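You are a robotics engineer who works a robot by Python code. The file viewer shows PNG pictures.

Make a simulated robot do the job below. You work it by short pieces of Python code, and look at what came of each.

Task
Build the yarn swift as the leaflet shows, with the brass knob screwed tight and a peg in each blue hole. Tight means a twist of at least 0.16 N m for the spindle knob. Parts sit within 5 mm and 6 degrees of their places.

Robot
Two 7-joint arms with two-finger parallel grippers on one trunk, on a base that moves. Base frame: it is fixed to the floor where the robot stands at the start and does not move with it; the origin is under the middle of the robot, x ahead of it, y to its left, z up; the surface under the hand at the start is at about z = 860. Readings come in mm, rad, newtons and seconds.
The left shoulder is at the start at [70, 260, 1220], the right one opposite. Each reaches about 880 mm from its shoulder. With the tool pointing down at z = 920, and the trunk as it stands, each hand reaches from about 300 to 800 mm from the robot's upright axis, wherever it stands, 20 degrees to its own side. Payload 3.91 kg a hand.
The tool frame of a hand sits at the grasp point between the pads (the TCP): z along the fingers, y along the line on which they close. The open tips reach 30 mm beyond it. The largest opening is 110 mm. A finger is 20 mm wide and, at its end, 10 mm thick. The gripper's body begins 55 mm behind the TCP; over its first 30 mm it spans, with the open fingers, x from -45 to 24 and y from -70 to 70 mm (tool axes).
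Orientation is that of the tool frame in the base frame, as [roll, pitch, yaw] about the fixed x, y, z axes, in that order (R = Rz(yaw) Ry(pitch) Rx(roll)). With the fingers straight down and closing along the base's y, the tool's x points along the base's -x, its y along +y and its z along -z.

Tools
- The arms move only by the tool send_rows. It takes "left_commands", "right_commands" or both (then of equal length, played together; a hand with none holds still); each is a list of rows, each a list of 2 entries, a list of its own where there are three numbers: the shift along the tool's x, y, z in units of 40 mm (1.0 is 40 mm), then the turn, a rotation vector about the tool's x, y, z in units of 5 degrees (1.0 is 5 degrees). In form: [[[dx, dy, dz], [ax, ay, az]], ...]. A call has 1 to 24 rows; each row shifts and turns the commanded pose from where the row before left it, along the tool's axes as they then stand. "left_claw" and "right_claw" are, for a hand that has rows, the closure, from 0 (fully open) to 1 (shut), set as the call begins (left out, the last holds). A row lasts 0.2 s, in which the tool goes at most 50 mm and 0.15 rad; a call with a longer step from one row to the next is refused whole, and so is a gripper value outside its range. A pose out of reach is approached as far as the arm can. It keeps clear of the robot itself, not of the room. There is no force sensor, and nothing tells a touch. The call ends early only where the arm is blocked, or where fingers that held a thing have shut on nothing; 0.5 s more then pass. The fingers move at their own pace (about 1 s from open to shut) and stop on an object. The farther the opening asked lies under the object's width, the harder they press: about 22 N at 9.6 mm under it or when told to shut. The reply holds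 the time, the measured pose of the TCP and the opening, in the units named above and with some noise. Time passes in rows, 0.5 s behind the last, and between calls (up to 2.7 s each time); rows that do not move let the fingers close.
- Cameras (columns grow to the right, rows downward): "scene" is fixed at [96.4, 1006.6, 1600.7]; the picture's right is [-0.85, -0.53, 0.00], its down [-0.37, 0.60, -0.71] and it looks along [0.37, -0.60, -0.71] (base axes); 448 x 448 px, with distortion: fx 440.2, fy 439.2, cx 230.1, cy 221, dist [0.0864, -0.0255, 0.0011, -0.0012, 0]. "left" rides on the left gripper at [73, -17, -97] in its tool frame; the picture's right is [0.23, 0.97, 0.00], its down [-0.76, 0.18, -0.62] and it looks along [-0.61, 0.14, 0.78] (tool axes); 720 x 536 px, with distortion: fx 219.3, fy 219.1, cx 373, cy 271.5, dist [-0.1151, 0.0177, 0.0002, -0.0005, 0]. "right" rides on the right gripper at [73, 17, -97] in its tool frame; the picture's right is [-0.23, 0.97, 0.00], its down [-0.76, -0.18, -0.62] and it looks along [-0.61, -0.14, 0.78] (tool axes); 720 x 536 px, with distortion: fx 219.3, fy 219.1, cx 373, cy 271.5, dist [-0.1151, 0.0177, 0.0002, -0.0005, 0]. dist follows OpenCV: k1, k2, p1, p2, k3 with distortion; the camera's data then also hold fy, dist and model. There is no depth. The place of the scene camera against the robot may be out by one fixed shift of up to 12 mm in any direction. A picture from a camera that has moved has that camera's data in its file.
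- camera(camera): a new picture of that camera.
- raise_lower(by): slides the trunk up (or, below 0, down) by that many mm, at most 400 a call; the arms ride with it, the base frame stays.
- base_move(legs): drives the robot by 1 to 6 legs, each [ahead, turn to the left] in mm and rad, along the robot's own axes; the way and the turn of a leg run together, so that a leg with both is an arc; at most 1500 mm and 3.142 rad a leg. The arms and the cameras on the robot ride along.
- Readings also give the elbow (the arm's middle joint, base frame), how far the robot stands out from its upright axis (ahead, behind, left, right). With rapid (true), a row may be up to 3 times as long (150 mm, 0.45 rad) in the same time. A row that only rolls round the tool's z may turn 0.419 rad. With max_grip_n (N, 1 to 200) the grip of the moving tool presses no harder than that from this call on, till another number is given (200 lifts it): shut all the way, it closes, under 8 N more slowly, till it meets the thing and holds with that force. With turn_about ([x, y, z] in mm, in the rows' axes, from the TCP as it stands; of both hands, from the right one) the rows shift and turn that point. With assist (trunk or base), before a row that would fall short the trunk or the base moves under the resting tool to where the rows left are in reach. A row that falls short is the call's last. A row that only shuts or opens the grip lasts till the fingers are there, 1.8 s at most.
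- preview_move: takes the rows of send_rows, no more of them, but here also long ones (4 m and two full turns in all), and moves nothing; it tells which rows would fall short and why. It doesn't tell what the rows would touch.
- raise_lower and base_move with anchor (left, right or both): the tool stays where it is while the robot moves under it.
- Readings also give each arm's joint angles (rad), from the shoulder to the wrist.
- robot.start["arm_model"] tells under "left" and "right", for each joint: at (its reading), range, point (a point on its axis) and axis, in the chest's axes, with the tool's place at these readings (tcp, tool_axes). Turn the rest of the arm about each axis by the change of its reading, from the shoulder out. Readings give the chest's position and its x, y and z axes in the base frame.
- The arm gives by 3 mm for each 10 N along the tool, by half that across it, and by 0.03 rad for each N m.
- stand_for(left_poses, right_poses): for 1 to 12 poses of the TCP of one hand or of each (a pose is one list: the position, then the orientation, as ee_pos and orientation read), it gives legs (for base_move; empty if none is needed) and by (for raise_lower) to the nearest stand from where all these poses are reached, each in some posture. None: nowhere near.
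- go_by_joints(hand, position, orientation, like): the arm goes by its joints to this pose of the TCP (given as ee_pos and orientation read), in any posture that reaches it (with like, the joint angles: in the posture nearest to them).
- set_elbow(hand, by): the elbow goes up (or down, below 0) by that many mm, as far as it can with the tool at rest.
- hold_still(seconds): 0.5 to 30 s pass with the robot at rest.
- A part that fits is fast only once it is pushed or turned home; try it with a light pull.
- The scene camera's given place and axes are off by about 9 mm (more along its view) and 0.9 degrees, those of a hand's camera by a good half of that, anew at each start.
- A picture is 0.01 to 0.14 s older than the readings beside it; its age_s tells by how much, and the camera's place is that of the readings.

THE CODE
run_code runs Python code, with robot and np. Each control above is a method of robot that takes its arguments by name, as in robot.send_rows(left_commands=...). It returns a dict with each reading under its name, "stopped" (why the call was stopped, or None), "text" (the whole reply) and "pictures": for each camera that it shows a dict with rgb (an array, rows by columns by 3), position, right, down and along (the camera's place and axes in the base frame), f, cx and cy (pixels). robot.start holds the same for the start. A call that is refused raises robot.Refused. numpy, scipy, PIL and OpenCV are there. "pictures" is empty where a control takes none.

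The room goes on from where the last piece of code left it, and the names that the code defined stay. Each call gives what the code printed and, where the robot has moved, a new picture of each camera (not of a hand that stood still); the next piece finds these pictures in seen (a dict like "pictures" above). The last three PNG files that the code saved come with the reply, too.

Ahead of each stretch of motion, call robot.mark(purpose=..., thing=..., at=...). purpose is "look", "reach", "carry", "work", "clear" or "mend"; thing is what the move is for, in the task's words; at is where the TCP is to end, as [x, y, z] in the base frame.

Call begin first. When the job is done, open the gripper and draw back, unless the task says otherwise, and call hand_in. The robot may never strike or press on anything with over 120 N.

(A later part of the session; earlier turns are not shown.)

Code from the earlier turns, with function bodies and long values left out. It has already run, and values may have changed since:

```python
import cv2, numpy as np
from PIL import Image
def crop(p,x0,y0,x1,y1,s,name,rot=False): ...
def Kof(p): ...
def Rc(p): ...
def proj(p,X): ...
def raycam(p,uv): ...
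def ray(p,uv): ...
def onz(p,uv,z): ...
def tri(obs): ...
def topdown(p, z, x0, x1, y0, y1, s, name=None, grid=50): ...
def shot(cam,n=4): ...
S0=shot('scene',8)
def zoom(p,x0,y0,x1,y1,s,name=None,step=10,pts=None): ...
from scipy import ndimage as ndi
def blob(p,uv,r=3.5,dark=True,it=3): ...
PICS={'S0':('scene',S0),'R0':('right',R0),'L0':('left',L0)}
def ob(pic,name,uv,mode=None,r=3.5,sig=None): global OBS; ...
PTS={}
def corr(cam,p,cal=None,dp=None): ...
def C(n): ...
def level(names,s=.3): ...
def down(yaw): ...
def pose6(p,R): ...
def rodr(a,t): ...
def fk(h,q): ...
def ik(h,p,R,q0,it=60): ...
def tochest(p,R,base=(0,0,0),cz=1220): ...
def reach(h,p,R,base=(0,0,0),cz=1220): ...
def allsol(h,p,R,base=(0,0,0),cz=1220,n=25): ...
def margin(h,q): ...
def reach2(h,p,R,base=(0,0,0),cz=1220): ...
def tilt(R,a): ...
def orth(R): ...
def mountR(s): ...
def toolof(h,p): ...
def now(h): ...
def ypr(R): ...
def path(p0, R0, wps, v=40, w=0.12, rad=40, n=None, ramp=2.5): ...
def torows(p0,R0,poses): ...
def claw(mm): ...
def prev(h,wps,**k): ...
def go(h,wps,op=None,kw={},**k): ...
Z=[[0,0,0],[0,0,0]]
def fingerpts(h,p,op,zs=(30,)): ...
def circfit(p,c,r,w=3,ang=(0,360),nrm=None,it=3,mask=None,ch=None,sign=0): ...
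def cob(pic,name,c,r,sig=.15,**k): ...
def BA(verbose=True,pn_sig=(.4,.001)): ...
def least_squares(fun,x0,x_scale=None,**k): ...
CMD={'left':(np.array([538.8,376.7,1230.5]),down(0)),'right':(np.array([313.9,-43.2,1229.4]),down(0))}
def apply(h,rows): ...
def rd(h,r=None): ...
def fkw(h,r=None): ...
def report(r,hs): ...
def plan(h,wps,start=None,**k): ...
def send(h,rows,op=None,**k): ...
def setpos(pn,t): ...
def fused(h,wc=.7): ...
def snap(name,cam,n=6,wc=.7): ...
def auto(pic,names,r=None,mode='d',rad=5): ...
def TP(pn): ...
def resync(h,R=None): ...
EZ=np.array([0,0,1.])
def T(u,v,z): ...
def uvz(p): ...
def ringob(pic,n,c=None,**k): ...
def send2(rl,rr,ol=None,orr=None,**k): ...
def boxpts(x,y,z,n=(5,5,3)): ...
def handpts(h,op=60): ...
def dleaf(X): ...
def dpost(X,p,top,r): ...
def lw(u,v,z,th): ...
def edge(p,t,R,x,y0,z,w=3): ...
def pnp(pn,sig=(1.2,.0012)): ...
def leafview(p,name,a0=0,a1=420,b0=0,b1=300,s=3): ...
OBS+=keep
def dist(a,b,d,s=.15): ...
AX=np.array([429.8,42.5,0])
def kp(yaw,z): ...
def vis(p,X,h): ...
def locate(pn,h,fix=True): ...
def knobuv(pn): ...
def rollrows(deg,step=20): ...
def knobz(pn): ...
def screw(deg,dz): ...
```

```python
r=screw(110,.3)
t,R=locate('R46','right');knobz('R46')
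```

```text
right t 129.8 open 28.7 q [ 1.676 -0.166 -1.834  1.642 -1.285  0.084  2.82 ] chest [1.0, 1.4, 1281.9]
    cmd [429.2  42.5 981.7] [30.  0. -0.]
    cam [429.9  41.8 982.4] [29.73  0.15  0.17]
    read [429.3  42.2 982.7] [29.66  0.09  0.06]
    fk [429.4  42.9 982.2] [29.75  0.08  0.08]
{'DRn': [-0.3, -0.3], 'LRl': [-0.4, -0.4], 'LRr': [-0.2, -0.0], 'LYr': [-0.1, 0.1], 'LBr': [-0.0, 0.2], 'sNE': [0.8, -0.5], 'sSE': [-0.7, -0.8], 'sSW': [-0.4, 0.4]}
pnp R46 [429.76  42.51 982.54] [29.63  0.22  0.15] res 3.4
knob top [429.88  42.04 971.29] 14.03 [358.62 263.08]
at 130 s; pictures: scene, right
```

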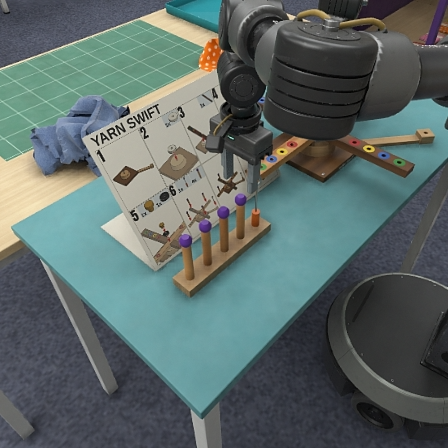

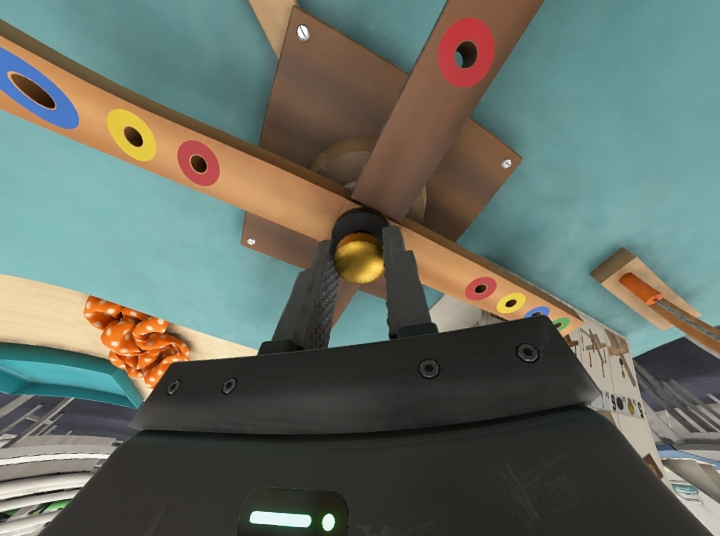

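```python
r=send('right',[Z],op=44)
t,R=locate('R47','right');knobz('R47')
r=send('right',rollrows(-330,23))
t,R=locate('R48','right');knobz('R48')
r=send('right',[Z],op=0,max_grip_n=15)
t,R=locate('R49','right');knobz('R49')
r=screw(110,.3)
t,R=locate('R50','right');knobz('R50')
```

```text
right t 130.9 open 44.2 q [ 1.677 -0.168 -1.834  1.639 -1.286  0.086  2.819] chest [-0.6, 0.2, 1282.4]
    cmd [429.2  42.5 981.7] [30.  0. -0.]
    cam [429.2  43.5 983.2] [29.69  0.07 -0.01]
    read [430.   43.  982.4] [29.66  0.09  0.06]
    fk [428.2  42.3 983.4] [29.75  0.12  0.07]
{'DRn': [-0.4, 0.5], 'LRl': [-0.4, 0.6], 'LRr': [-0.7, 1.0], 'LYr': [-0.7, 1.4], 'LBr': [-0.7, 1.8], 'sNE': [0.4, 0.4], 'sSE': [-0.8, 0.4], 'sSW': [-0.4, 1.3]}
pnp R47 [429.32  42.2  983.37] [29.63  0.22  0.05] res 2.7
knob top [429.95  41.63 971.41] 14.18 [358.28 262.93]
right t 134.6 open 44.2 q [ 1.922 -0.264 -2.162  1.71  -0.855  0.244 -2.789] chest [0.6, -0.6, 1281.4]
    cmd [429.2  42.5 981.7] [ 0.  0. -0.]
    cam [428.   41.1 982.7] [ 0.07  0.22 -0.3 ]
    read [428.9  42.1 982.9] [ 0.15  0.09 -0.23]
    fk [429.5  40.6 983. ] [ 0.01  0.06 -0.29]
{'LRl': [-0.1, -0.5], 'LRr': [0.1, -0.2], 'LYl': [-0.2, -0.6], 'LYr': [0.2, -0.2], 'LBl': [-0.2, -0.7], 'LBr': [0.3, -0.3], 'LGl': [-0.3, -0.9], 'LGr': [0.3, -0.3], 'sSE': [-0.1, -1.0], 'sSW': [0.1, -0.1]}
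pnp R48 [428.84  41.47 983.05] [ 0.02  0.19 -0.34] res 2.2
knob top [429.83  42.59 971.05] 14.12 [361.92 263.2 ]
right t 136.0 open 29.3 q [ 1.922 -0.265 -2.161  1.709 -0.855  0.246 -2.791] chest [0.8, 0.1, 1280.9]
    cmd [429.2  42.5 981.7] [ 0.  0. -0.]
    cam [429.3  42.  984.1] [ 0.08  0.05 -0.25]
    read [429.2  42.6 982. ] [ 0.15  0.09 -0.23]
    fk [429.2  41.9 982.6] [ 0.17  0.07 -0.2 ]
{'LRl': [-0.4, -0.8], 'LRr': [-0.3, 0.1], 'LYl': [-0.3, -0.9], 'LYr': [-0.3, 0.4], 'LBl': [-0.3, -1.0], 'LBr': [-0.2, 0.7], 'LGl': [-0.4, -1.1], 'LGr': [-0.3, 1.0], 'sSW': [0.0, -0.2]}
pnp R49 [429.32  42.53 983.45] [ 0.05  0.09 -0.25] res 1.1
knob top [429.79  42.48 971.14] 14.13 [359.65 262.55]
right t 138.2 open 29.3 q [ 1.737 -0.18  -1.911  1.658 -1.187  0.131 -0.997] chest [1.1, -0.3, 1280.9]
    cmd [429.2  42.5 981.4] [-110.   -0.    0.]
    cam [430.4  41.5 982.9] [-109.93    0.07   -0.04]
    read [430.3  42.1 982.5] [-109.93   -0.02   -0.06]
    fk [430.5  41.6 982.8] [-109.88    0.04    0.07]
{'DRf': [0.3, -0.2], 'DRn': [0.8, 0.2], 'DYf': [0.1, -0.3], 'DYn': [0.7, 0.3], 'DBf': [-0.1, -0.4], 'LRl': [0.9, -0.6], 'sNE': [0.3, -1.3], 'sNW': [0.6, -0.7], 'sSW': [1.0, -0.2]}
pnp R50 [429.95  42.07 983.14] [-109.82    0.05    0.06] res 1.8
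knob top [429.78  42.52 970.86] 14.61 [358.83 261.54]
at 138 s; pictures: scene, right
```

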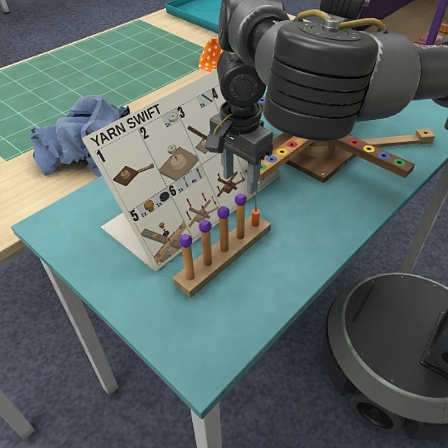

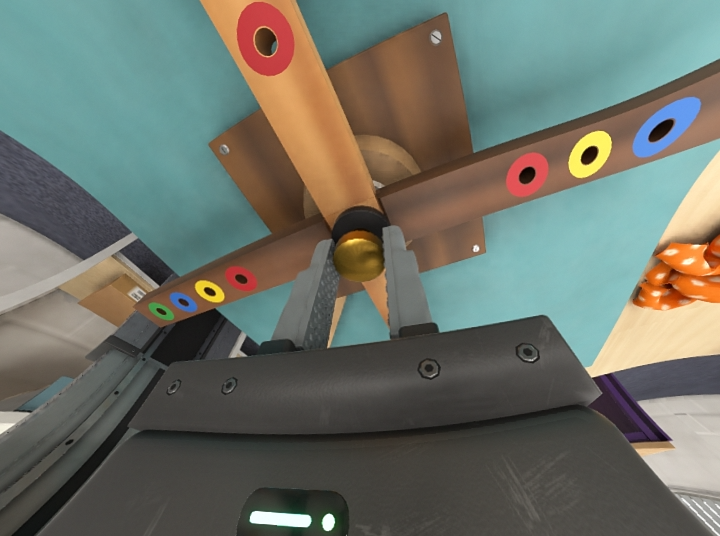

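```python
r=screw(110,.2)
t,R=locate('R51','right');knobz('R51')
```

```text
right t 140.3 open 29.1 q [ 1.726 -0.178 -1.902  1.656 -1.197  0.119  0.929] chest [0.2, 1.5, 1283.3]
    cmd [429.2  42.5 981.2] [140.   0.   0.]
    cam [430.3  42.2 983.2] [139.7    0.17   0.01]
    read [429.6  42.6 982.4] [139.78   0.21   0.11]
    fk [429.7  44.  983.7] [139.56   0.26  -0.05]
{'DRf': [-0.3, 0.6], 'LRr': [-0.2, 0.4], 'LYr': [-0.2, 0.5], 'sNW': [-0.2, 1.5], 'sSE': [-0.7, 0.3]}
pnp R51 [430.06  42.54 983.01] [139.66   0.14   0.05] res 1.1
knob top [430.11  42.68 970.8 ] 14.54 [359.35 262.17]
at 140 s; pictures: scene, right
```

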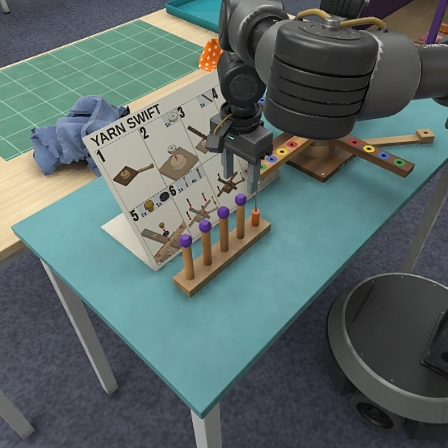

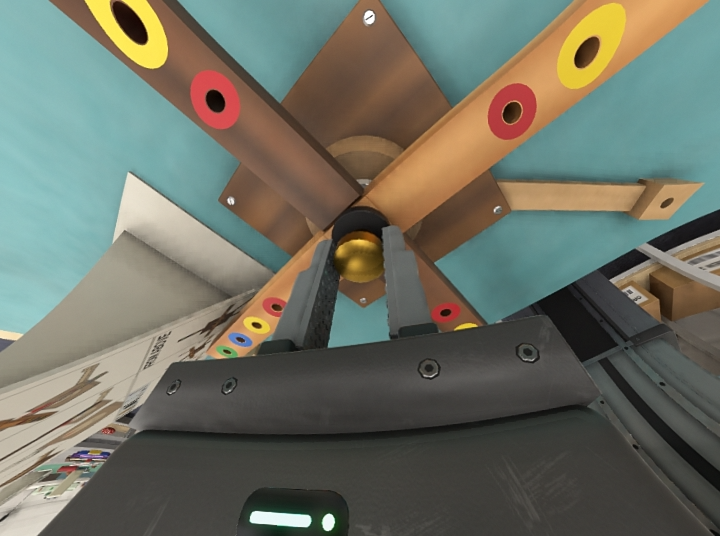

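```python
r=send('right',[Z]+rollrows(55,14),op=0,max_grip_n=200)
t,R=locate('R52','right');knobz('R52')
```

```text
right t 141.9 open 28.9 q [ 1.728 -0.176 -1.901  1.66  -1.203  0.12   1.88 ] chest [1.2, 1.0, 1281.3]
    cmd [429.2  42.5 981.2] [85.  0.  0.]
    cam [428.6  41.6 984. ] [85.25  0.04 -0.05]
    read [427.9  41.7 982.6] [85.23  0.15 -0.  ]
    fk [430.6  41.3 982.5] [85.13  0.17  0.06]
{'DRf': [-0.6, 0.6], 'DRn': [-1.1, 0.1], 'DYf': [-0.6, 0.8], 'DYn': [-1.2, 0.2], 'DBf': [-0.8, 0.7], 'DBn': [-1.5, 0.0], 'DGf': [-0.9, 0.9], 'DGn': [-1.7, -0.2], 'sNE': [-0.0, 0.5], 'sSE': [-0.9, 0.3]}
pnp R52 [429.93  41.14 982.62] [85.09  0.11 -0.03] res 2.3
knob top [430.09  42.37 971.28] 14.58 [359.93 264.72]
at 142 s; pictures: scene, right
```

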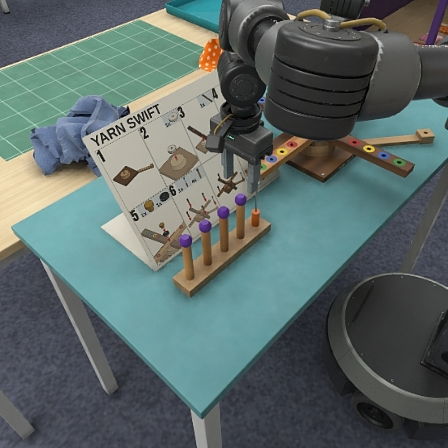

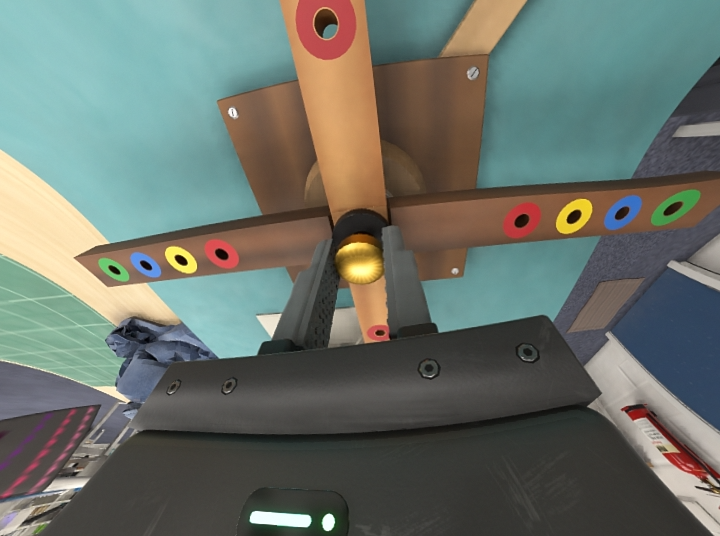

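```python
r=send('right',rollrows(55,14))
t,R=locate('R53','right');knobz('R53')
zoom(PICS['R52'][1],320,220,400,300,12,'a.png');zoom(PICS['R53'][1],320,220,400,300,12,'b.png');
```

```text
right t 143.3 open 29.1 q [ 1.679 -0.168 -1.84   1.639 -1.279  0.089  2.813] chest [0.9, 0.9, 1281.9]
    cmd [429.2  42.5 981.2] [30.  0. -0.]
    cam [429.4  42.6 982.5] [29.92  0.1   0.09]
    read [430.1  42.3 981.5] [30.    0.03  0.11]
    fk [429.9  42.6 982.1] [30.1   0.09  0.13]
{'DRn': [0.6, 0.4], 'LRl': [0.4, -0.2], 'LRr': [-0.2, 0.8], 'LYr': [-0.3, 1.2], 'LBr': [-0.4, 1.4], 'sNE': [0.9, -0.2], 'sSE': [-0.1, 0.4], 'sSW': [0.7, 0.7]}
pnp R53 [429.34  42.27 982.68] [30.01  0.16  0.11] res 2.6
knob top [429.85  42.24 970.83] 13.91 [359.24 263.11]
at 143 s; pictures: scene, right, a.png, b.png
```

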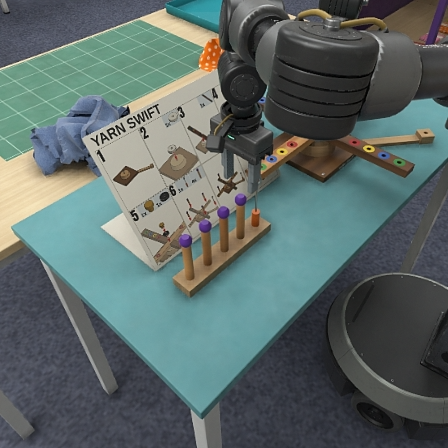

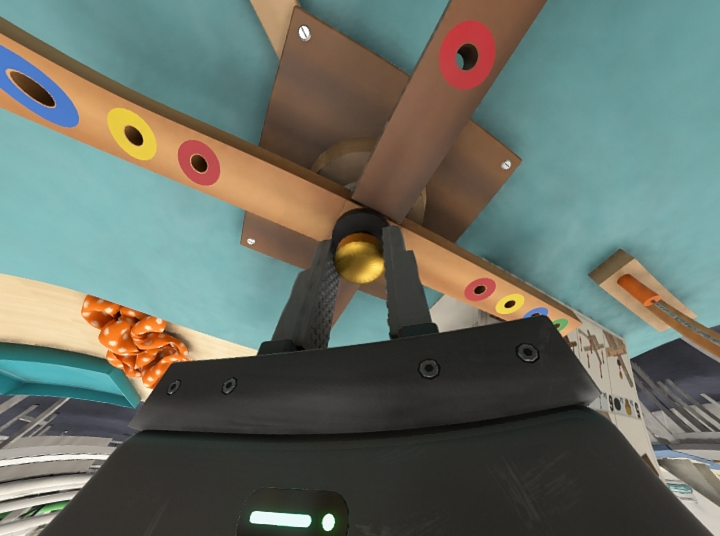

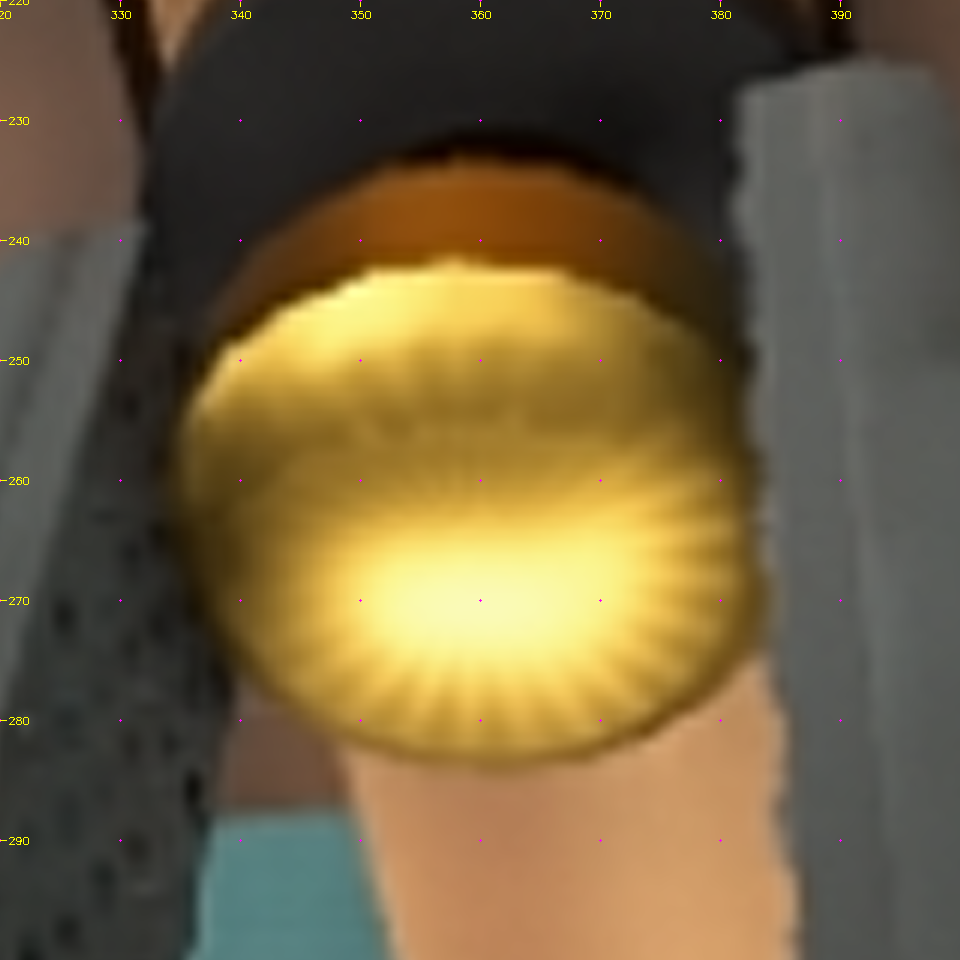

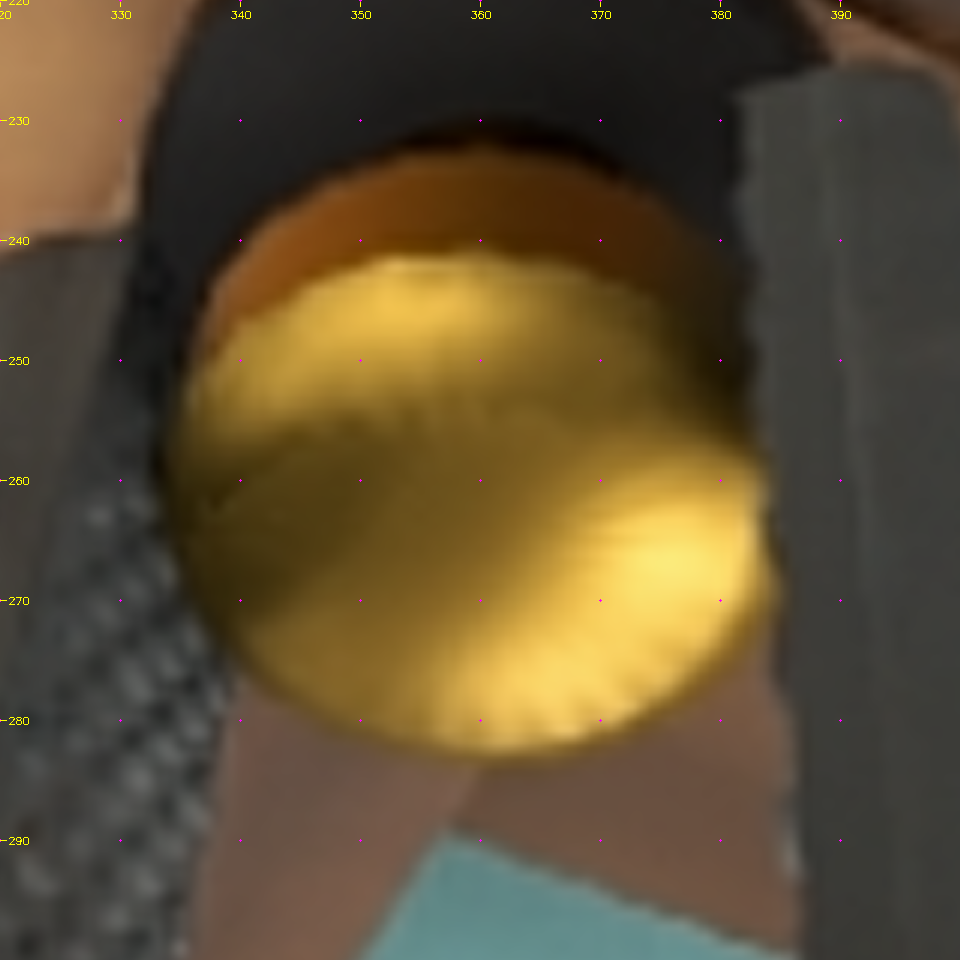

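```python
def phase(pn,ks=None):
    p=C(pn);t,R=TP(pn);y=ypr(R)[0]
    f=circfit(p,AX+[0,0,972],14.6,w=2.5,ang=[(y-50,y+50),(y+130,y+230)])
    th=np.radians(np.arange(0,360,.5));g=p['rgb'].astype(float)[...,:2].mean(2);S=0
    for rr in np.arange(9.5,13.1,.5):
        uv=proj(p,f['c']+rr*np.c_[np.cos(th),np.sin(th),0*th]);s=ndi.map_coordinates(g,[uv[:,1],uv[:,0]],order=3);S=S+s-ndi.gaussian_filter1d(s,10,mode='wrap')
    F=np.fft.rfft(S);k=20+np.argmax(np.abs(F[20:70]));kk=ks or k
    return round(y,1),k,round(abs(F[kk])/np.median(np.abs(F[20:70])),1),round(np.degrees(-np.angle(F[kk]))/kk%(360/kk),1)
for i in range(42,54): print(i,phase('R%d'%i))
```

```text
42 (np.float64(0.2), np.int64(24), np.float64(22.2), np.float64(7.4))
43 (np.float64(-0.3), np.int64(26), np.float64(20.1), np.float64(10.2))
44 (np.float64(-110.5), np.int64(22), np.float64(13.5), np.float64(16.0))
45 (np.float64(139.6), np.int64(21), np.float64(12.7), np.float64(14.8))
46 (np.float64(29.6), np.int64(29), np.float64(16.0), np.float64(0.9))
47 (np.float64(29.6), np.int64(21), np.float64(14.1), np.float64(6.3))
48 (np.float64(0.0), np.int64(28), np.float64(19.8), np.float64(6.4))
49 (np.float64(0.0), np.int64(26), np.float64(21.9), np.float64(10.9))
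50 (np.float64(-109.8), np.int64(22), np.float64(15.6), np.float64(6.8))
51 (np.float64(139.7), np.int64(21), np.float64(15.1), np.float64(12.3))
52 (np.float64(85.1), np.int64(26), np.float64(47.7), np.float64(11.5))
53 (np.float64(30.0), np.int64(29), np.float64(17.4), np.float64(10.3))
at 143 s; pictures: none, as the robot has not moved
```

```python
rowsimg=[]
def phase(pn,ks=48):
    p=C(pn);t,R=TP(pn);y=ypr(R)[0]
    f=circfit(p,AX+[0,0,972],14.6,w=2.5,ang=[(y-50,y+50),(y+130,y+230)])
    th=np.radians(np.arange(y-55,y+35,.5));g=p['rgb'].astype(float).mean(2);S=[]
    for rr in np.arange(9.5,13.1,.25):
        uv=proj(p,f['c']+rr*np.c_[np.cos(th),np.sin(th),0*th]);s=ndi.map_coordinates(g,[uv[:,1],uv[:,0]],order=3);S.append(s-ndi.gaussian_filter1d(s,10,mode='nearest'))
    rowsimg.append(np.clip(128+12*np.array(S),0,255));rowsimg.append(np.zeros((1,len(th))))
    S=np.mean(S,0)*np.hanning(len(th));K=np.arange(30,75);F=np.array([(S*np.exp(-1j*k*th)).sum() for k in K]);c=F[ks-30]
    return [float(a) for a in (round(y,1),K[np.argmax(abs(F))],round(abs(c),1),round(np.degrees(-np.angle(c))/ks%(360/ks),1))]
for i in range(36,54): print(i,phase('R%d'%i))
```

```text
36 [-0.0, 30.0, 6.4, 7.2]
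37 [-0.1, 30.0, 1.1, 4.0]
38 [-110.2, 36.0, 3.1, 5.7]
39 [139.6, 34.0, 3.9, 0.4]
40 [29.7, 30.0, 2.3, 5.5]
41 [29.5, 30.0, 3.9, 0.3]
42 [0.2, 30.0, 2.3, 6.1]
43 [-0.3, 30.0, 3.1, 6.5]
44 [-110.5, 38.0, 0.7, 7.2]
45 [139.6, 30.0, 4.7, 1.8]
46 [29.6, 30.0, 1.1, 5.4]
47 [29.6, 30.0, 1.2, 4.0]
48 [0.0, 30.0, 3.2, 0.8]
49 [0.0, 30.0, 6.0, 1.4]
50 [-109.8, 36.0, 2.7, 0.8]
51 [139.7, 30.0, 5.8, 4.9]
52 [85.1, 30.0, 1.7, 0.8]
53 [30.0, 30.0, 4.0, 0.5]
at 143 s; pictures: none, as the robot has not moved
```

```python
rowsimg=[]
def phase(pn,ks=None):
    p=C(pn);t,R=TP(pn);y=ypr(R)[0]
    f=circfit(p,AX+[0,0,972],14.6,w=2.5,ang=[(y-50,y+50),(y+130,y+230)])
    th=np.radians(np.arange(y-50,y+65,.5));g=p['rgb'].astype(float).mean(2);S=[]
    for rr in np.arange(8.5,12.1,.25):
        uv=proj(p,f['c']+rr*np.c_[np.cos(th),np.sin(th),0*th]);s=ndi.map_coordinates(g,[uv[:,1],uv[:,0]],order=3);S.append(s-ndi.gaussian_filter1d(s,12,mode='nearest'))
    rowsimg.append(np.clip(128+12*np.array(S),0,255));rowsimg.append(np.zeros((1,len(th))))
    S=np.mean(S,0)*np.hanning(len(th));K=np.arange(18,60);F=np.array([(S*np.exp(-1j*k*th)).sum() for k in K]);kb=K[np.argmax(abs(F))];ks=ks or kb;c=F[ks-18]
    return [float(a) for a in (round(y,1),kb,round(abs(c),1),round(np.degrees(-np.angle(c))/ks%(360/ks),1))]
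o=[phase('R%d'%i) for i in range(40,54)];k=int(np.median([a[1] for a in o]));rowsimg=[]
for i in range(40,54): print(i,phase('R%d'%i,k))
Image.fromarray(cv2.resize(np.vstack(rowsimg).astype(np.uint8),None,fx=4,fy=4)).save('a.png')
```

```text
40 [29.7, 29.0, 40.4, 12.3]
41 [29.5, 29.0, 38.4, 12.1]
42 [0.2, 31.0, 79.6, 6.0]
43 [-0.3, 31.0, 78.9, 5.8]
44 [-110.5, 18.0, 7.3, 4.1]
45 [139.6, 27.0, 24.2, 0.6]
46 [29.6, 28.0, 41.7, 0.4]
47 [29.6, 28.0, 32.8, 2.8]
48 [0.0, 31.0, 72.7, 6.6]
49 [0.0, 31.0, 79.2, 6.0]
50 [-109.8, 23.0, 7.2, 6.6]
51 [139.7, 28.0, 40.4, 10.5]
52 [85.1, 27.0, 362.4, 3.2]
53 [30.0, 28.0, 54.8, 9.2]
Traceback (most recent call last):
  File "code77", line 14, in <module>
    Image.fromarray(cv2.resize(np.vstack(rowsimg).astype(np.uint8),None,fx=4,fy=4)).save('a.png')
                               ~~~~~~~~~^^^^^^^^^
ValueError: all the input array dimensions except for the concatenation axis must match exactly, but along dimension 1, the array at index 0 has size 230 and the array at index 8 has size 231
at 143 s; pictures: none, as the robot has not moved
```

```python
robot.mark(purpose='clear',thing='brass knob',at=[470,-430,1090])
r=send('right',[Z],op=50)
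t,R=locate('R54','right');knobz('R54');print(phase('R54',28))
for n,uv in dict(p1=(372.5,218),p2=(388,157),p3=(407.5,74)).items():
    f=cob('L10',n,onz(C('L10'),uv,1000.5),7,w=2,sig=.3)
zoom(PICS['L10'][1],330,40,450,300,4.5,'a.png',pts=proj(C('L10'),[PTS[n] for n in ['p1','p2','p3','gtop']]));
zoom(S0,170,170,275,290,9,'b.png',pts=proj(C('S0'),[[PTS['p4'][0],PTS['p4'][1],z] for z in [883,970,980,990,1000]]));
```

```text
right t 143.8 open 50.4 q [ 1.679 -0.164 -1.84   1.642 -1.279  0.087  2.815] chest [1.4, 0.4, 1281.9]
    cmd [429.2  42.5 981.2] [30.  0. -0.]
    cam [428.9  40.5 983.7] [29.85  0.07  0.02]
    read [430.5  39.8 981.6] [29.88 -0.03  0.17]
    fk [431.   40.8 982. ] [29.91  0.06  0.07]
{'DRn': [0.6, 0.0], 'LRl': [0.8, 0.2], 'LRr': [0.4, 0.3], 'LYr': [0.4, 0.5], 'LBr': [0.3, 0.7], 'sNE': [1.9, -0.3], 'sSE': [0.2, -0.2], 'sSW': [0.7, 0.8]}
pnp R54 [429.63  40.55 982.52] [29.84  0.17  0.08] res 2.7
knob top [429.93  41.85 970.89] 14.06 [361.61 263.61]
[29.8, 29.0, 52.9, 11.0]
L10 p1 [ 424.04  439.56 1000.5 ] r 7.16 rms 0.10 [372.1 220.9]
L10 p2 [ 433.64  489.49 1000.5 ] r 7.09 rms 0.06 [387.9 157.2]
L10 p3 [ 443.32  539.38 1000.5 ] r 7.14 rms 0.03 [409.1  73.6]
at 144 s; pictures: scene, right, a.png, b.png
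```

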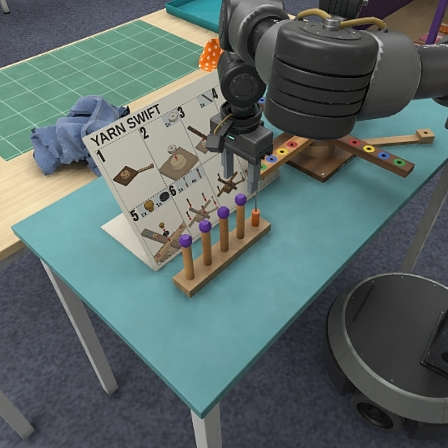

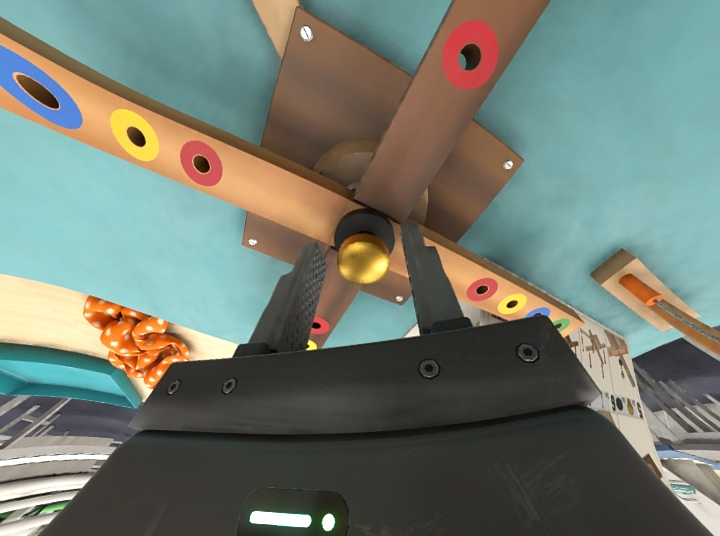

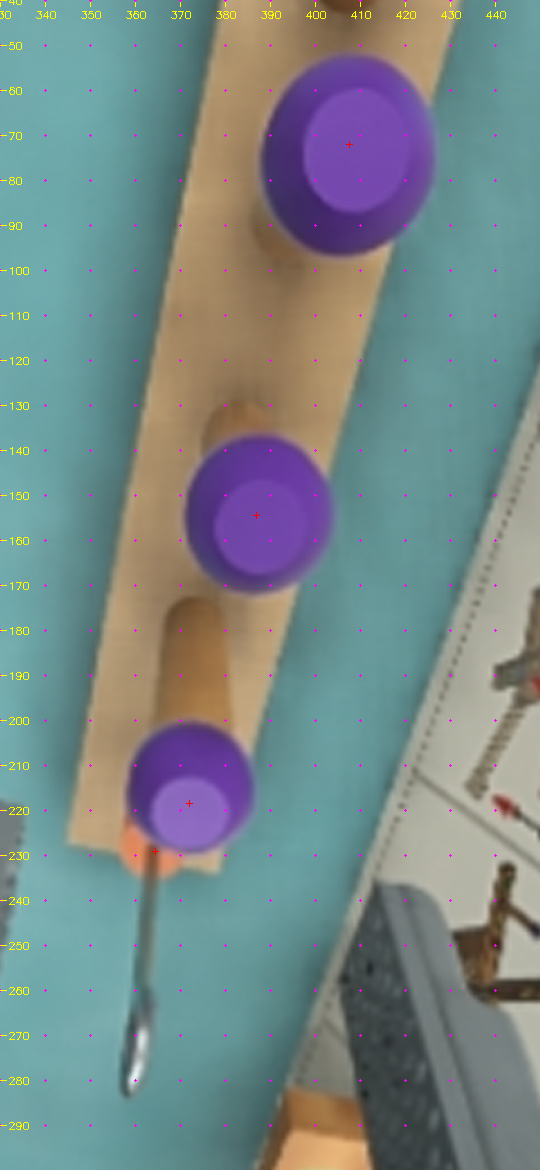

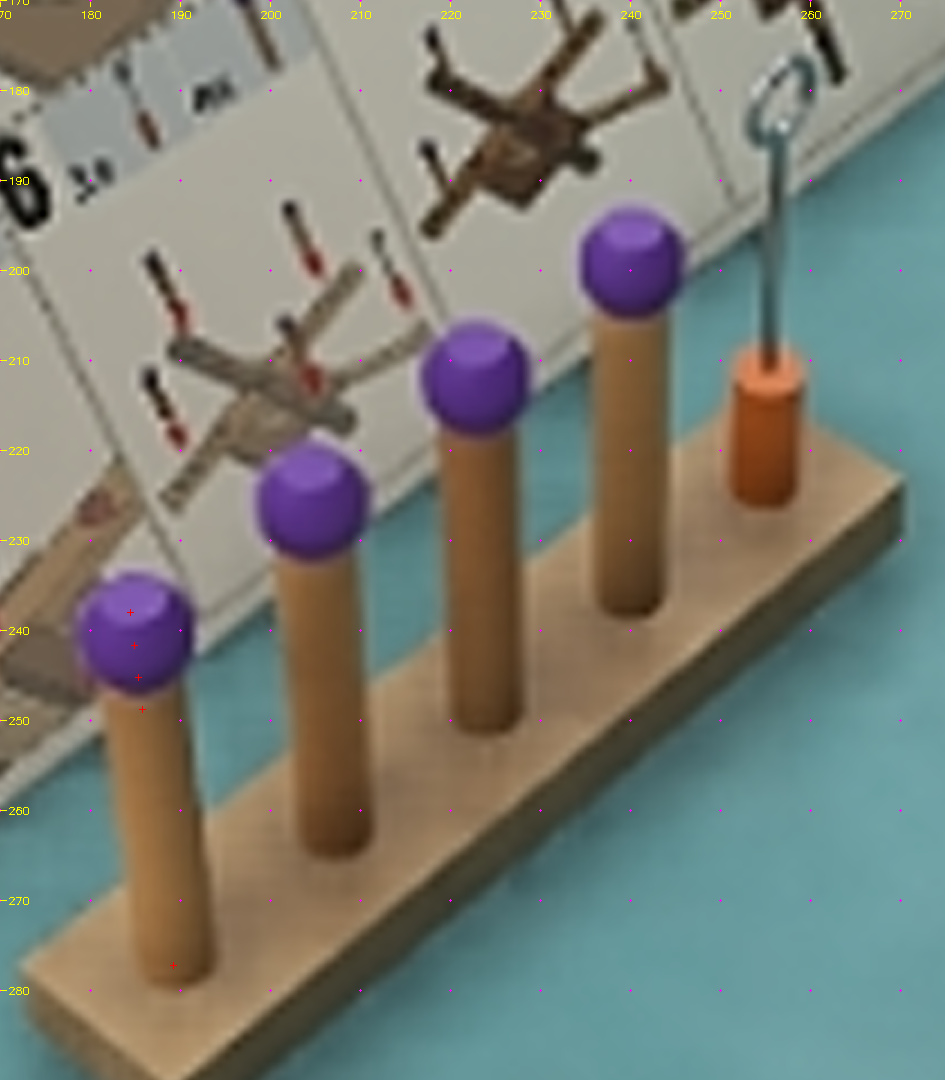

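```python
def sideview(p,c,z0,z1,w=25,s=8):
    d=np.array(c[:2])-p['position'][:2];d/=np.linalg.norm(d);e=np.array([d[1],-d[0],0])
    A,B=np.meshgrid(np.arange(-w,w,1/s),np.arange(z1,z0,-1/s));uv=proj(p,np.array([c[0],c[1],0])+A.reshape(-1,1)*e+B.reshape(-1,1)*EZ).astype(np.float32)
    im=cv2.remap(p['rgb'],uv[:,0].reshape(A.shape),uv[:,1].reshape(A.shape),cv2.INTER_CUBIC)
    for z in range(int(np.ceil(z0/10)*10),int(z1),10): v=int((z1-z)*s);cv2.line(im,(0,v),(12,v),(255,255,0));cv2.putText(im,str(z),(14,v+4),0,.4,(255,255,0));cv2.circle(im,(int(w*s),v),1,(255,0,0),-1)
    return im
ob('L3','p1',(626.5,392.5),sig=.7);ob('L3','p2',(585.5,393.8),sig=.7);ob('L3','gtop',(600.8,327.7))
BA(['p1','p2','p3','p4','gtop','DBf','DBn','LBl','LBr','gh'],(.9,.0012)) if False else None
for n in ['p1','p2','p3','p4','gtop']:
    X,e=tri([(C(o[0]),o[2]) for o in OBS if o[1]==n]);print(n,X.round(1),uvz(X).round(1),e)
Image.fromarray(np.hstack([sideview(C('L3'),PTS['p1'],900,1025),sideview(C('L3'),PTS['p2'],900,1025),sideview(C('R19'),PTS['p1'],900,1025)])).save('a.png')
Image.fromarray(np.hstack([sideview(C(pn),PTS['gtop'],870,1025,s=6) for pn in ['L1','R11','R19','S0']])).save('b.png')
```

```text
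p1 [ 424.   441.2 1001.6] [ -81.1  390.6 1001.6] [array([-0.1, -1.3]), array([-0.2, -0.5]), array([ 0.2, -0.1]), array([-0. , -1.2]), array([-1.6, -1. ])]
p2 [ 432.6  490.8 1001.6] [ -82.   441.  1001.6] [array([ 0.1, -0.7]), array([0.7, 0. ]), array([ 0.3, -0.4]), array([-1.3, -1.8]), array([ 0.5, -2.1])]
p3 [ 442.6  539.7 1000.4] [ -81.5  490.9 1000.4] [array([-0.4, -0.2]), array([-0.4, -0.2]), array([-1.1, -0.7])]
p4 [ 451.7  589.3 1000.3] [ -81.9  541.2 1000.3] [array([-0.3, -0.1]), array([ 0. , -0.4])]
gtop [414.9 391.3 922.9] [-80.7 339.9 922.9] [array([0.1, 0.1]), array([-0.1,  0.2]), array([ 0.2, -0.2]), array([ 0.2, -0. ])]
at 144 s; pictures: a.png, b.png
```

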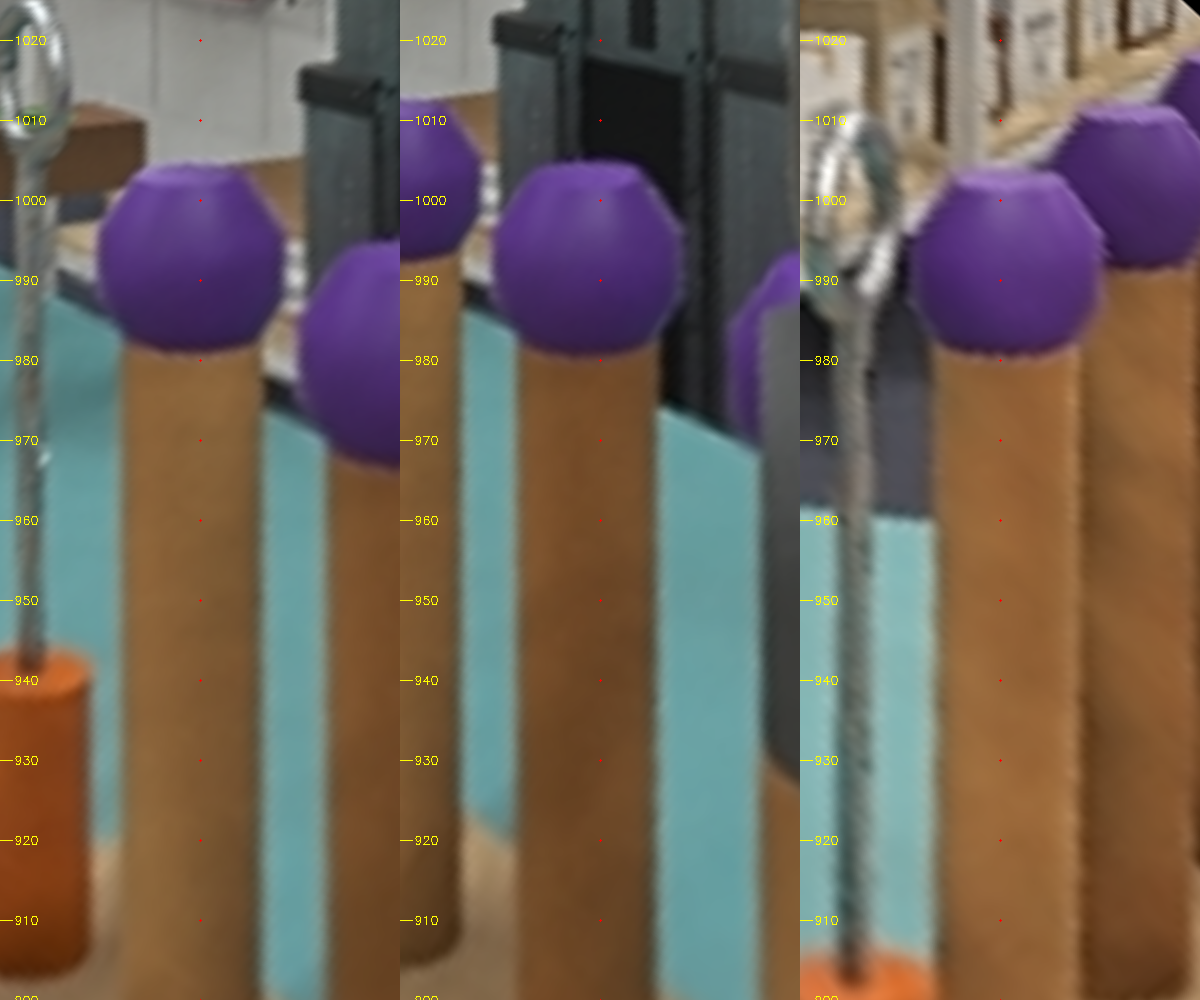

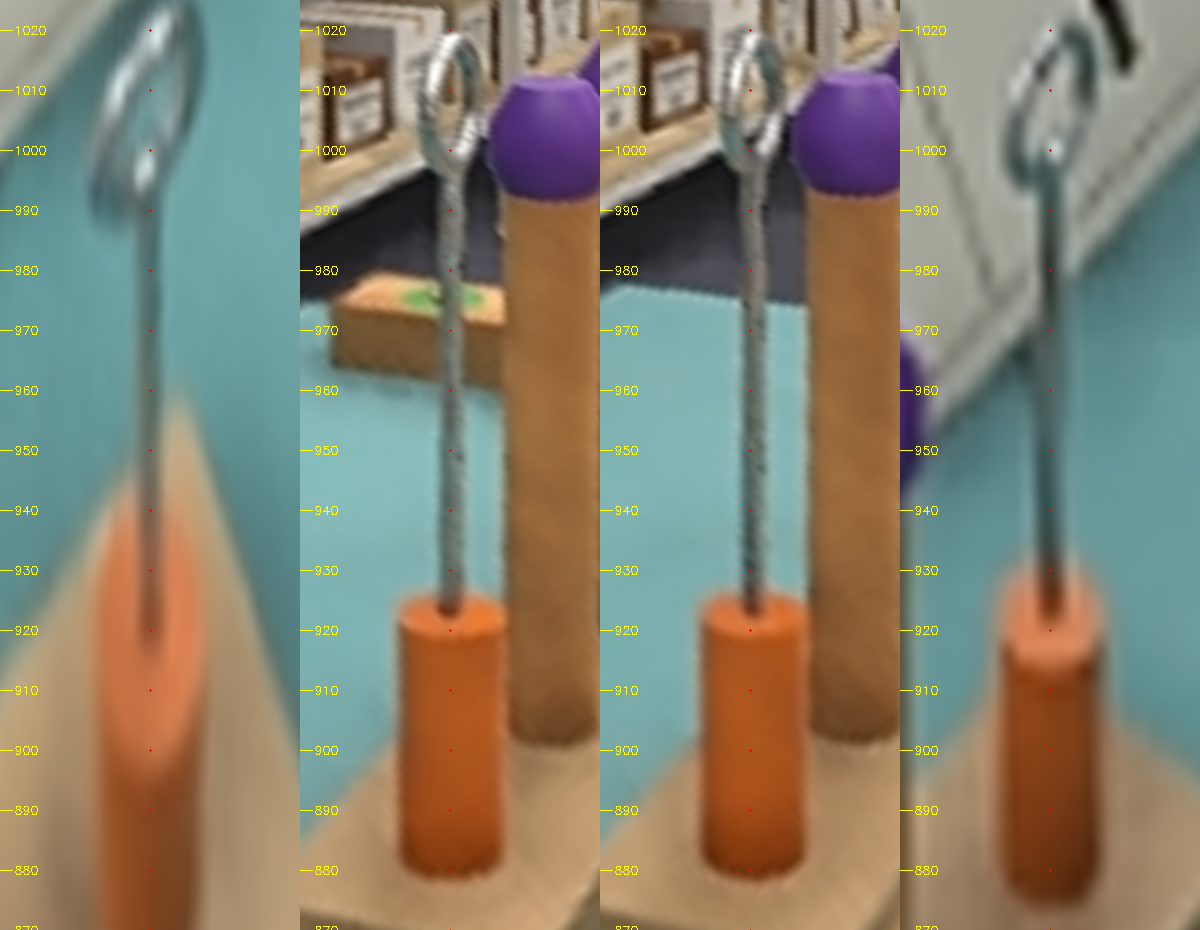

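```python
OBS=[o for o in OBS if not(o[1] in ['p1','p2','p3','p4'] and o[0] in ['L3'])]
for n in ['p1','p2','p3']:
    PTS[n]=onz(C('L10'),[o[2] for o in OBS if o[1]==n and o[0]=='L10'][0],1002.8);print(n,PTS[n].round(1),uvz(PTS[n]).round(1))
PTS['p4']=T(-81,540.5,1002.8)
CMD['left']=TP('L10');print(CMD['left'][0],ypr(CMD['left'][1]))
RP=down(-100.9)
for n in ['DBf','LBr','DBn','LBl']:
    b=PTS[n];print(n,end=' ')
    prev('left',[([b[0],b[1],1090],RP),([b[0],b[1],1040],RP)],v=45)
prev('right',[([429,40,1050],down(30)),([470,-430,1100],down(45))],v=40)
for pn,uv in [('R21',(672,258)),('R21',(590,290)),('R21',(633,236))]: print(ray(C(pn),uv).round(2))
print('shelf',tri([(C('R0'),(145,234)),(C('R21'),(633,236))]))
```

```text
p1 [ 424.   440.6 1002.8] [ -81.   390.1 1002.8]
p2 [ 433.5  489.9 1002.8] [ -81.   440.2 1002.8]
p3 [ 443.1  539.1 1002.8] [ -80.9  490.3 1002.8]
[ 424.29011199  442.95459567 1065.55343071] [-101.06    0.2     0.15]
DBf 15 rows: every row is in reach
LBr 17 rows: left hand would fall short: row 9, 10, 11, 12, 13, 14, 15, 16 (row 9: the arm would meet the other arm; short by 30.0 mm and 0.0 rad; no clear posture reaches the last pose from here; with assist the robot looks for a place from which the rows are in reach)
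DBn 13 rows: left hand would fall short: row 5, 6, 7, 8, 9, 10, 11 (row 5: joint 3, 4 at its end (1 is at the shoulder); short by 19.0 mm and 0.0 rad; the last pose is in reach with the trunk moved by 100.0 mm; with assist the robot looks for a place from which the rows are in reach)
LBl 9 rows: every row is in reach
17 rows: every row is in reach
[ 0.36 -0.83 -0.43]
[ 0.15 -0.86 -0.48]
[ 0.34 -0.78 -0.52]
shelf (array([ 261.61823461, -126.86413896, 1232.59059895]), [array([12.6, -4.8]), array([-10633., -10236.])])
at 144 s; pictures: scene
```

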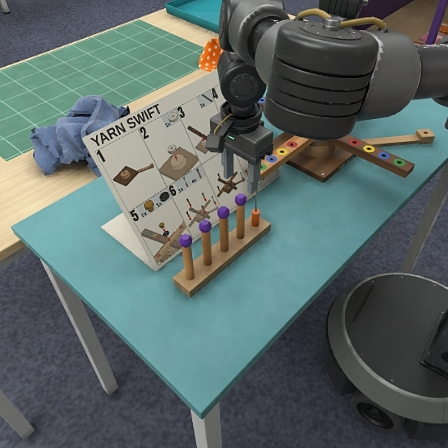

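```python
robot.mark(purpose='clear',thing='brass knob (right hand), while the left reaches for the first peg',at=[470,-430,1100])
rr=plan('right',[([429,40,1050],down(30)),([470,-430,1100],down(45))],v=40,rad=30)
rl=plan('left',[([424,440.6,992],RP)],n=len(rr))
r=send2(rl,rr)
snap('L11','left',wc=0);snap('S21','scene')
f=circfit(C('L11'),PTS['p1'],7.1,w=2);t,R=TP('L11');print(R.T@(f['c']-t),f['r'],f['rms'])
zoom(PICS['L11'][1],300,150,450,320,6,'a.png',pts=f['pts'][::6]);
```

```text
left t 147.7 open 51.5 q [ 2.     1.152 -2.264  2.059 -1.234  0.014  0.695] chest [1.1, -1.0, 1282.5]
    cmd [424.  440.6 992. ] [-100.9    0.    -0. ]
    cam [425.2 438.7 991.3] [-101.05    0.24    0.17]
    read [423.5 438.7 991.7] [-101.05    0.09    0.17]
    fk [424.5 437.9 993.1] [-101.02    0.19    0.17]
right t 147.7 open 50.4 q [ 2.157  0.916 -2.182  1.868 -1.346  0.295  1.634] chest [1.1, -1.0, 1282.5]
    cmd [ 470. -430. 1100.] [45.  0.  0.]
    cam [ 468.2 -430.4 1101.1] [44.57 -0.25 -0.12]
    read [ 467.7 -430.6 1100.2] [44.55 -0.21 -0.06]
    fk [ 469.3 -431.9 1101.7] [44.5  -0.21 -0.08]
[  2.00378781   0.36377246 -10.61236166] 6.94558483835579 0.11123767777095672
at 148 s; pictures: scene, right, left, a.png
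```

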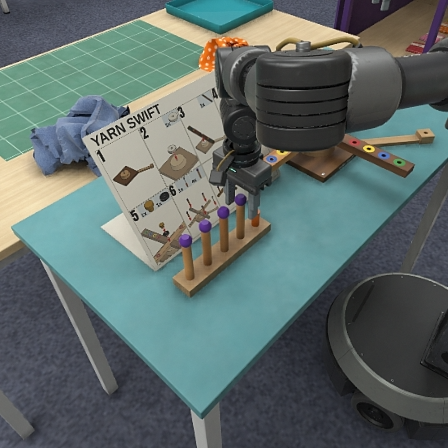

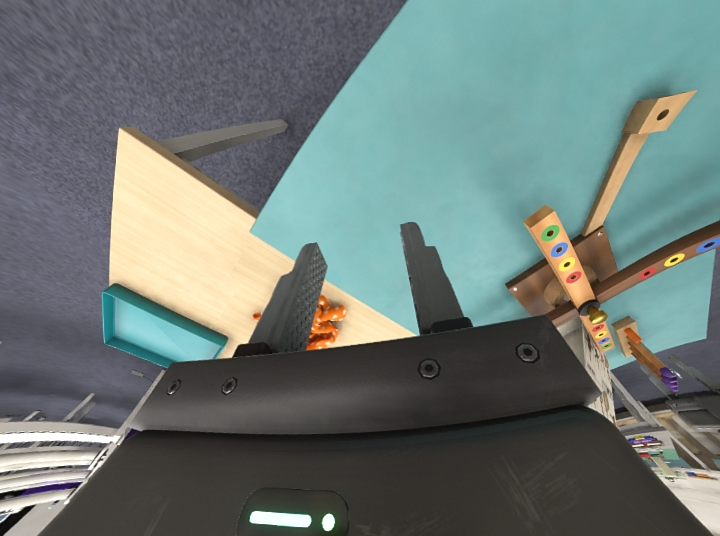

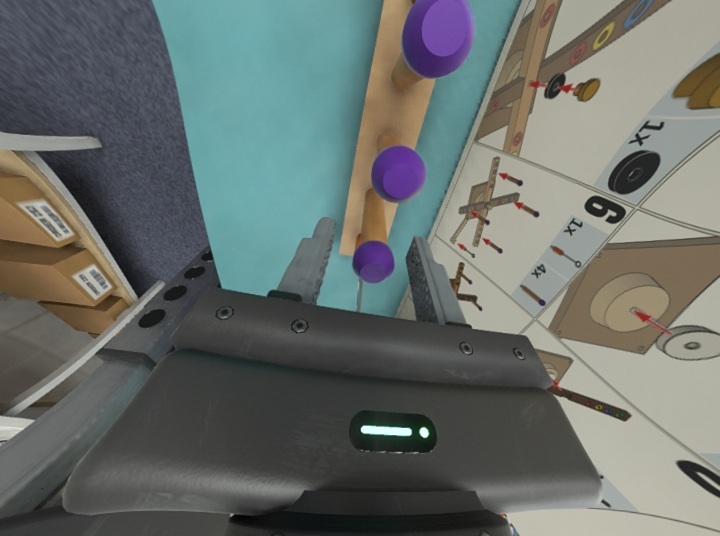

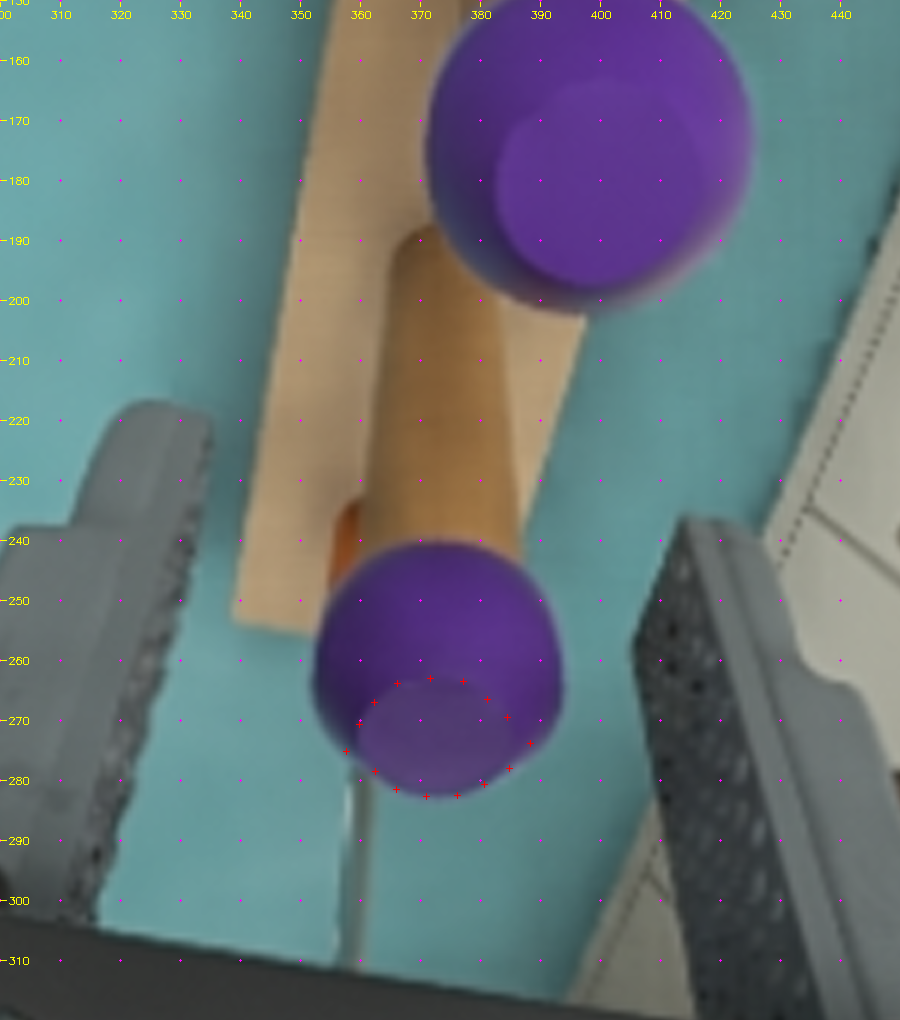

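```python
leafview(C('L11'),'b.png',100,260,0,140,7)
robot.mark(purpose='reach',thing='first peg',at=[424,440.6,992])
r=send('left',[Z],op=0)
snap('L12','left',wc=0)
robot.mark(purpose='carry',thing='first peg',at=[616.5,7,1048])
r=go('left',[([424,440.6,1030],RP)],v=12)
snap('L13','left',wc=0);snap('S22','scene')
Image.fromarray(np.hstack([zoom(PICS[n][1],330,165,420,295,6) for n in ['L12','L13']])).save('a.png')
zoom(PICS['S22'][1],200,170,290,260,10,'c.png');
```

```text
left t 148.5 open 22.9 q [ 1.998  1.152 -2.262  2.065 -1.234  0.007  0.707] chest [1.1, -1.0, 1282.5]
    cmd [424.  440.6 992. ] [-100.9    0.    -0. ]
    cam [423.8 437.8 990.6] [-100.63    0.03    0.34]
    read [423.3 438.4 991.4] [-100.59   -0.09    0.23]
    fk [424.1 437.1 992.8] [-100.68    0.      0.34]
left t 150.0 open 22.9 q [ 2.086  1.168 -2.222  2.089 -1.33   0.082  0.721] chest [1.1, -0.9, 1282.5]
    cmd [ 424.   440.6 1030. ] [-100.9    0.    -0. ]
    cam [ 424.8  438.8 1027.6] [-100.46   -0.04    0.31]
    read [ 423.9  440.4 1029.3] [-100.59   -0.09    0.23]
    fk [ 423.8  438.7 1030.1] [-100.51    0.03    0.27]
at 150 s; pictures: scene, left, b.png, a.png, c.png
```

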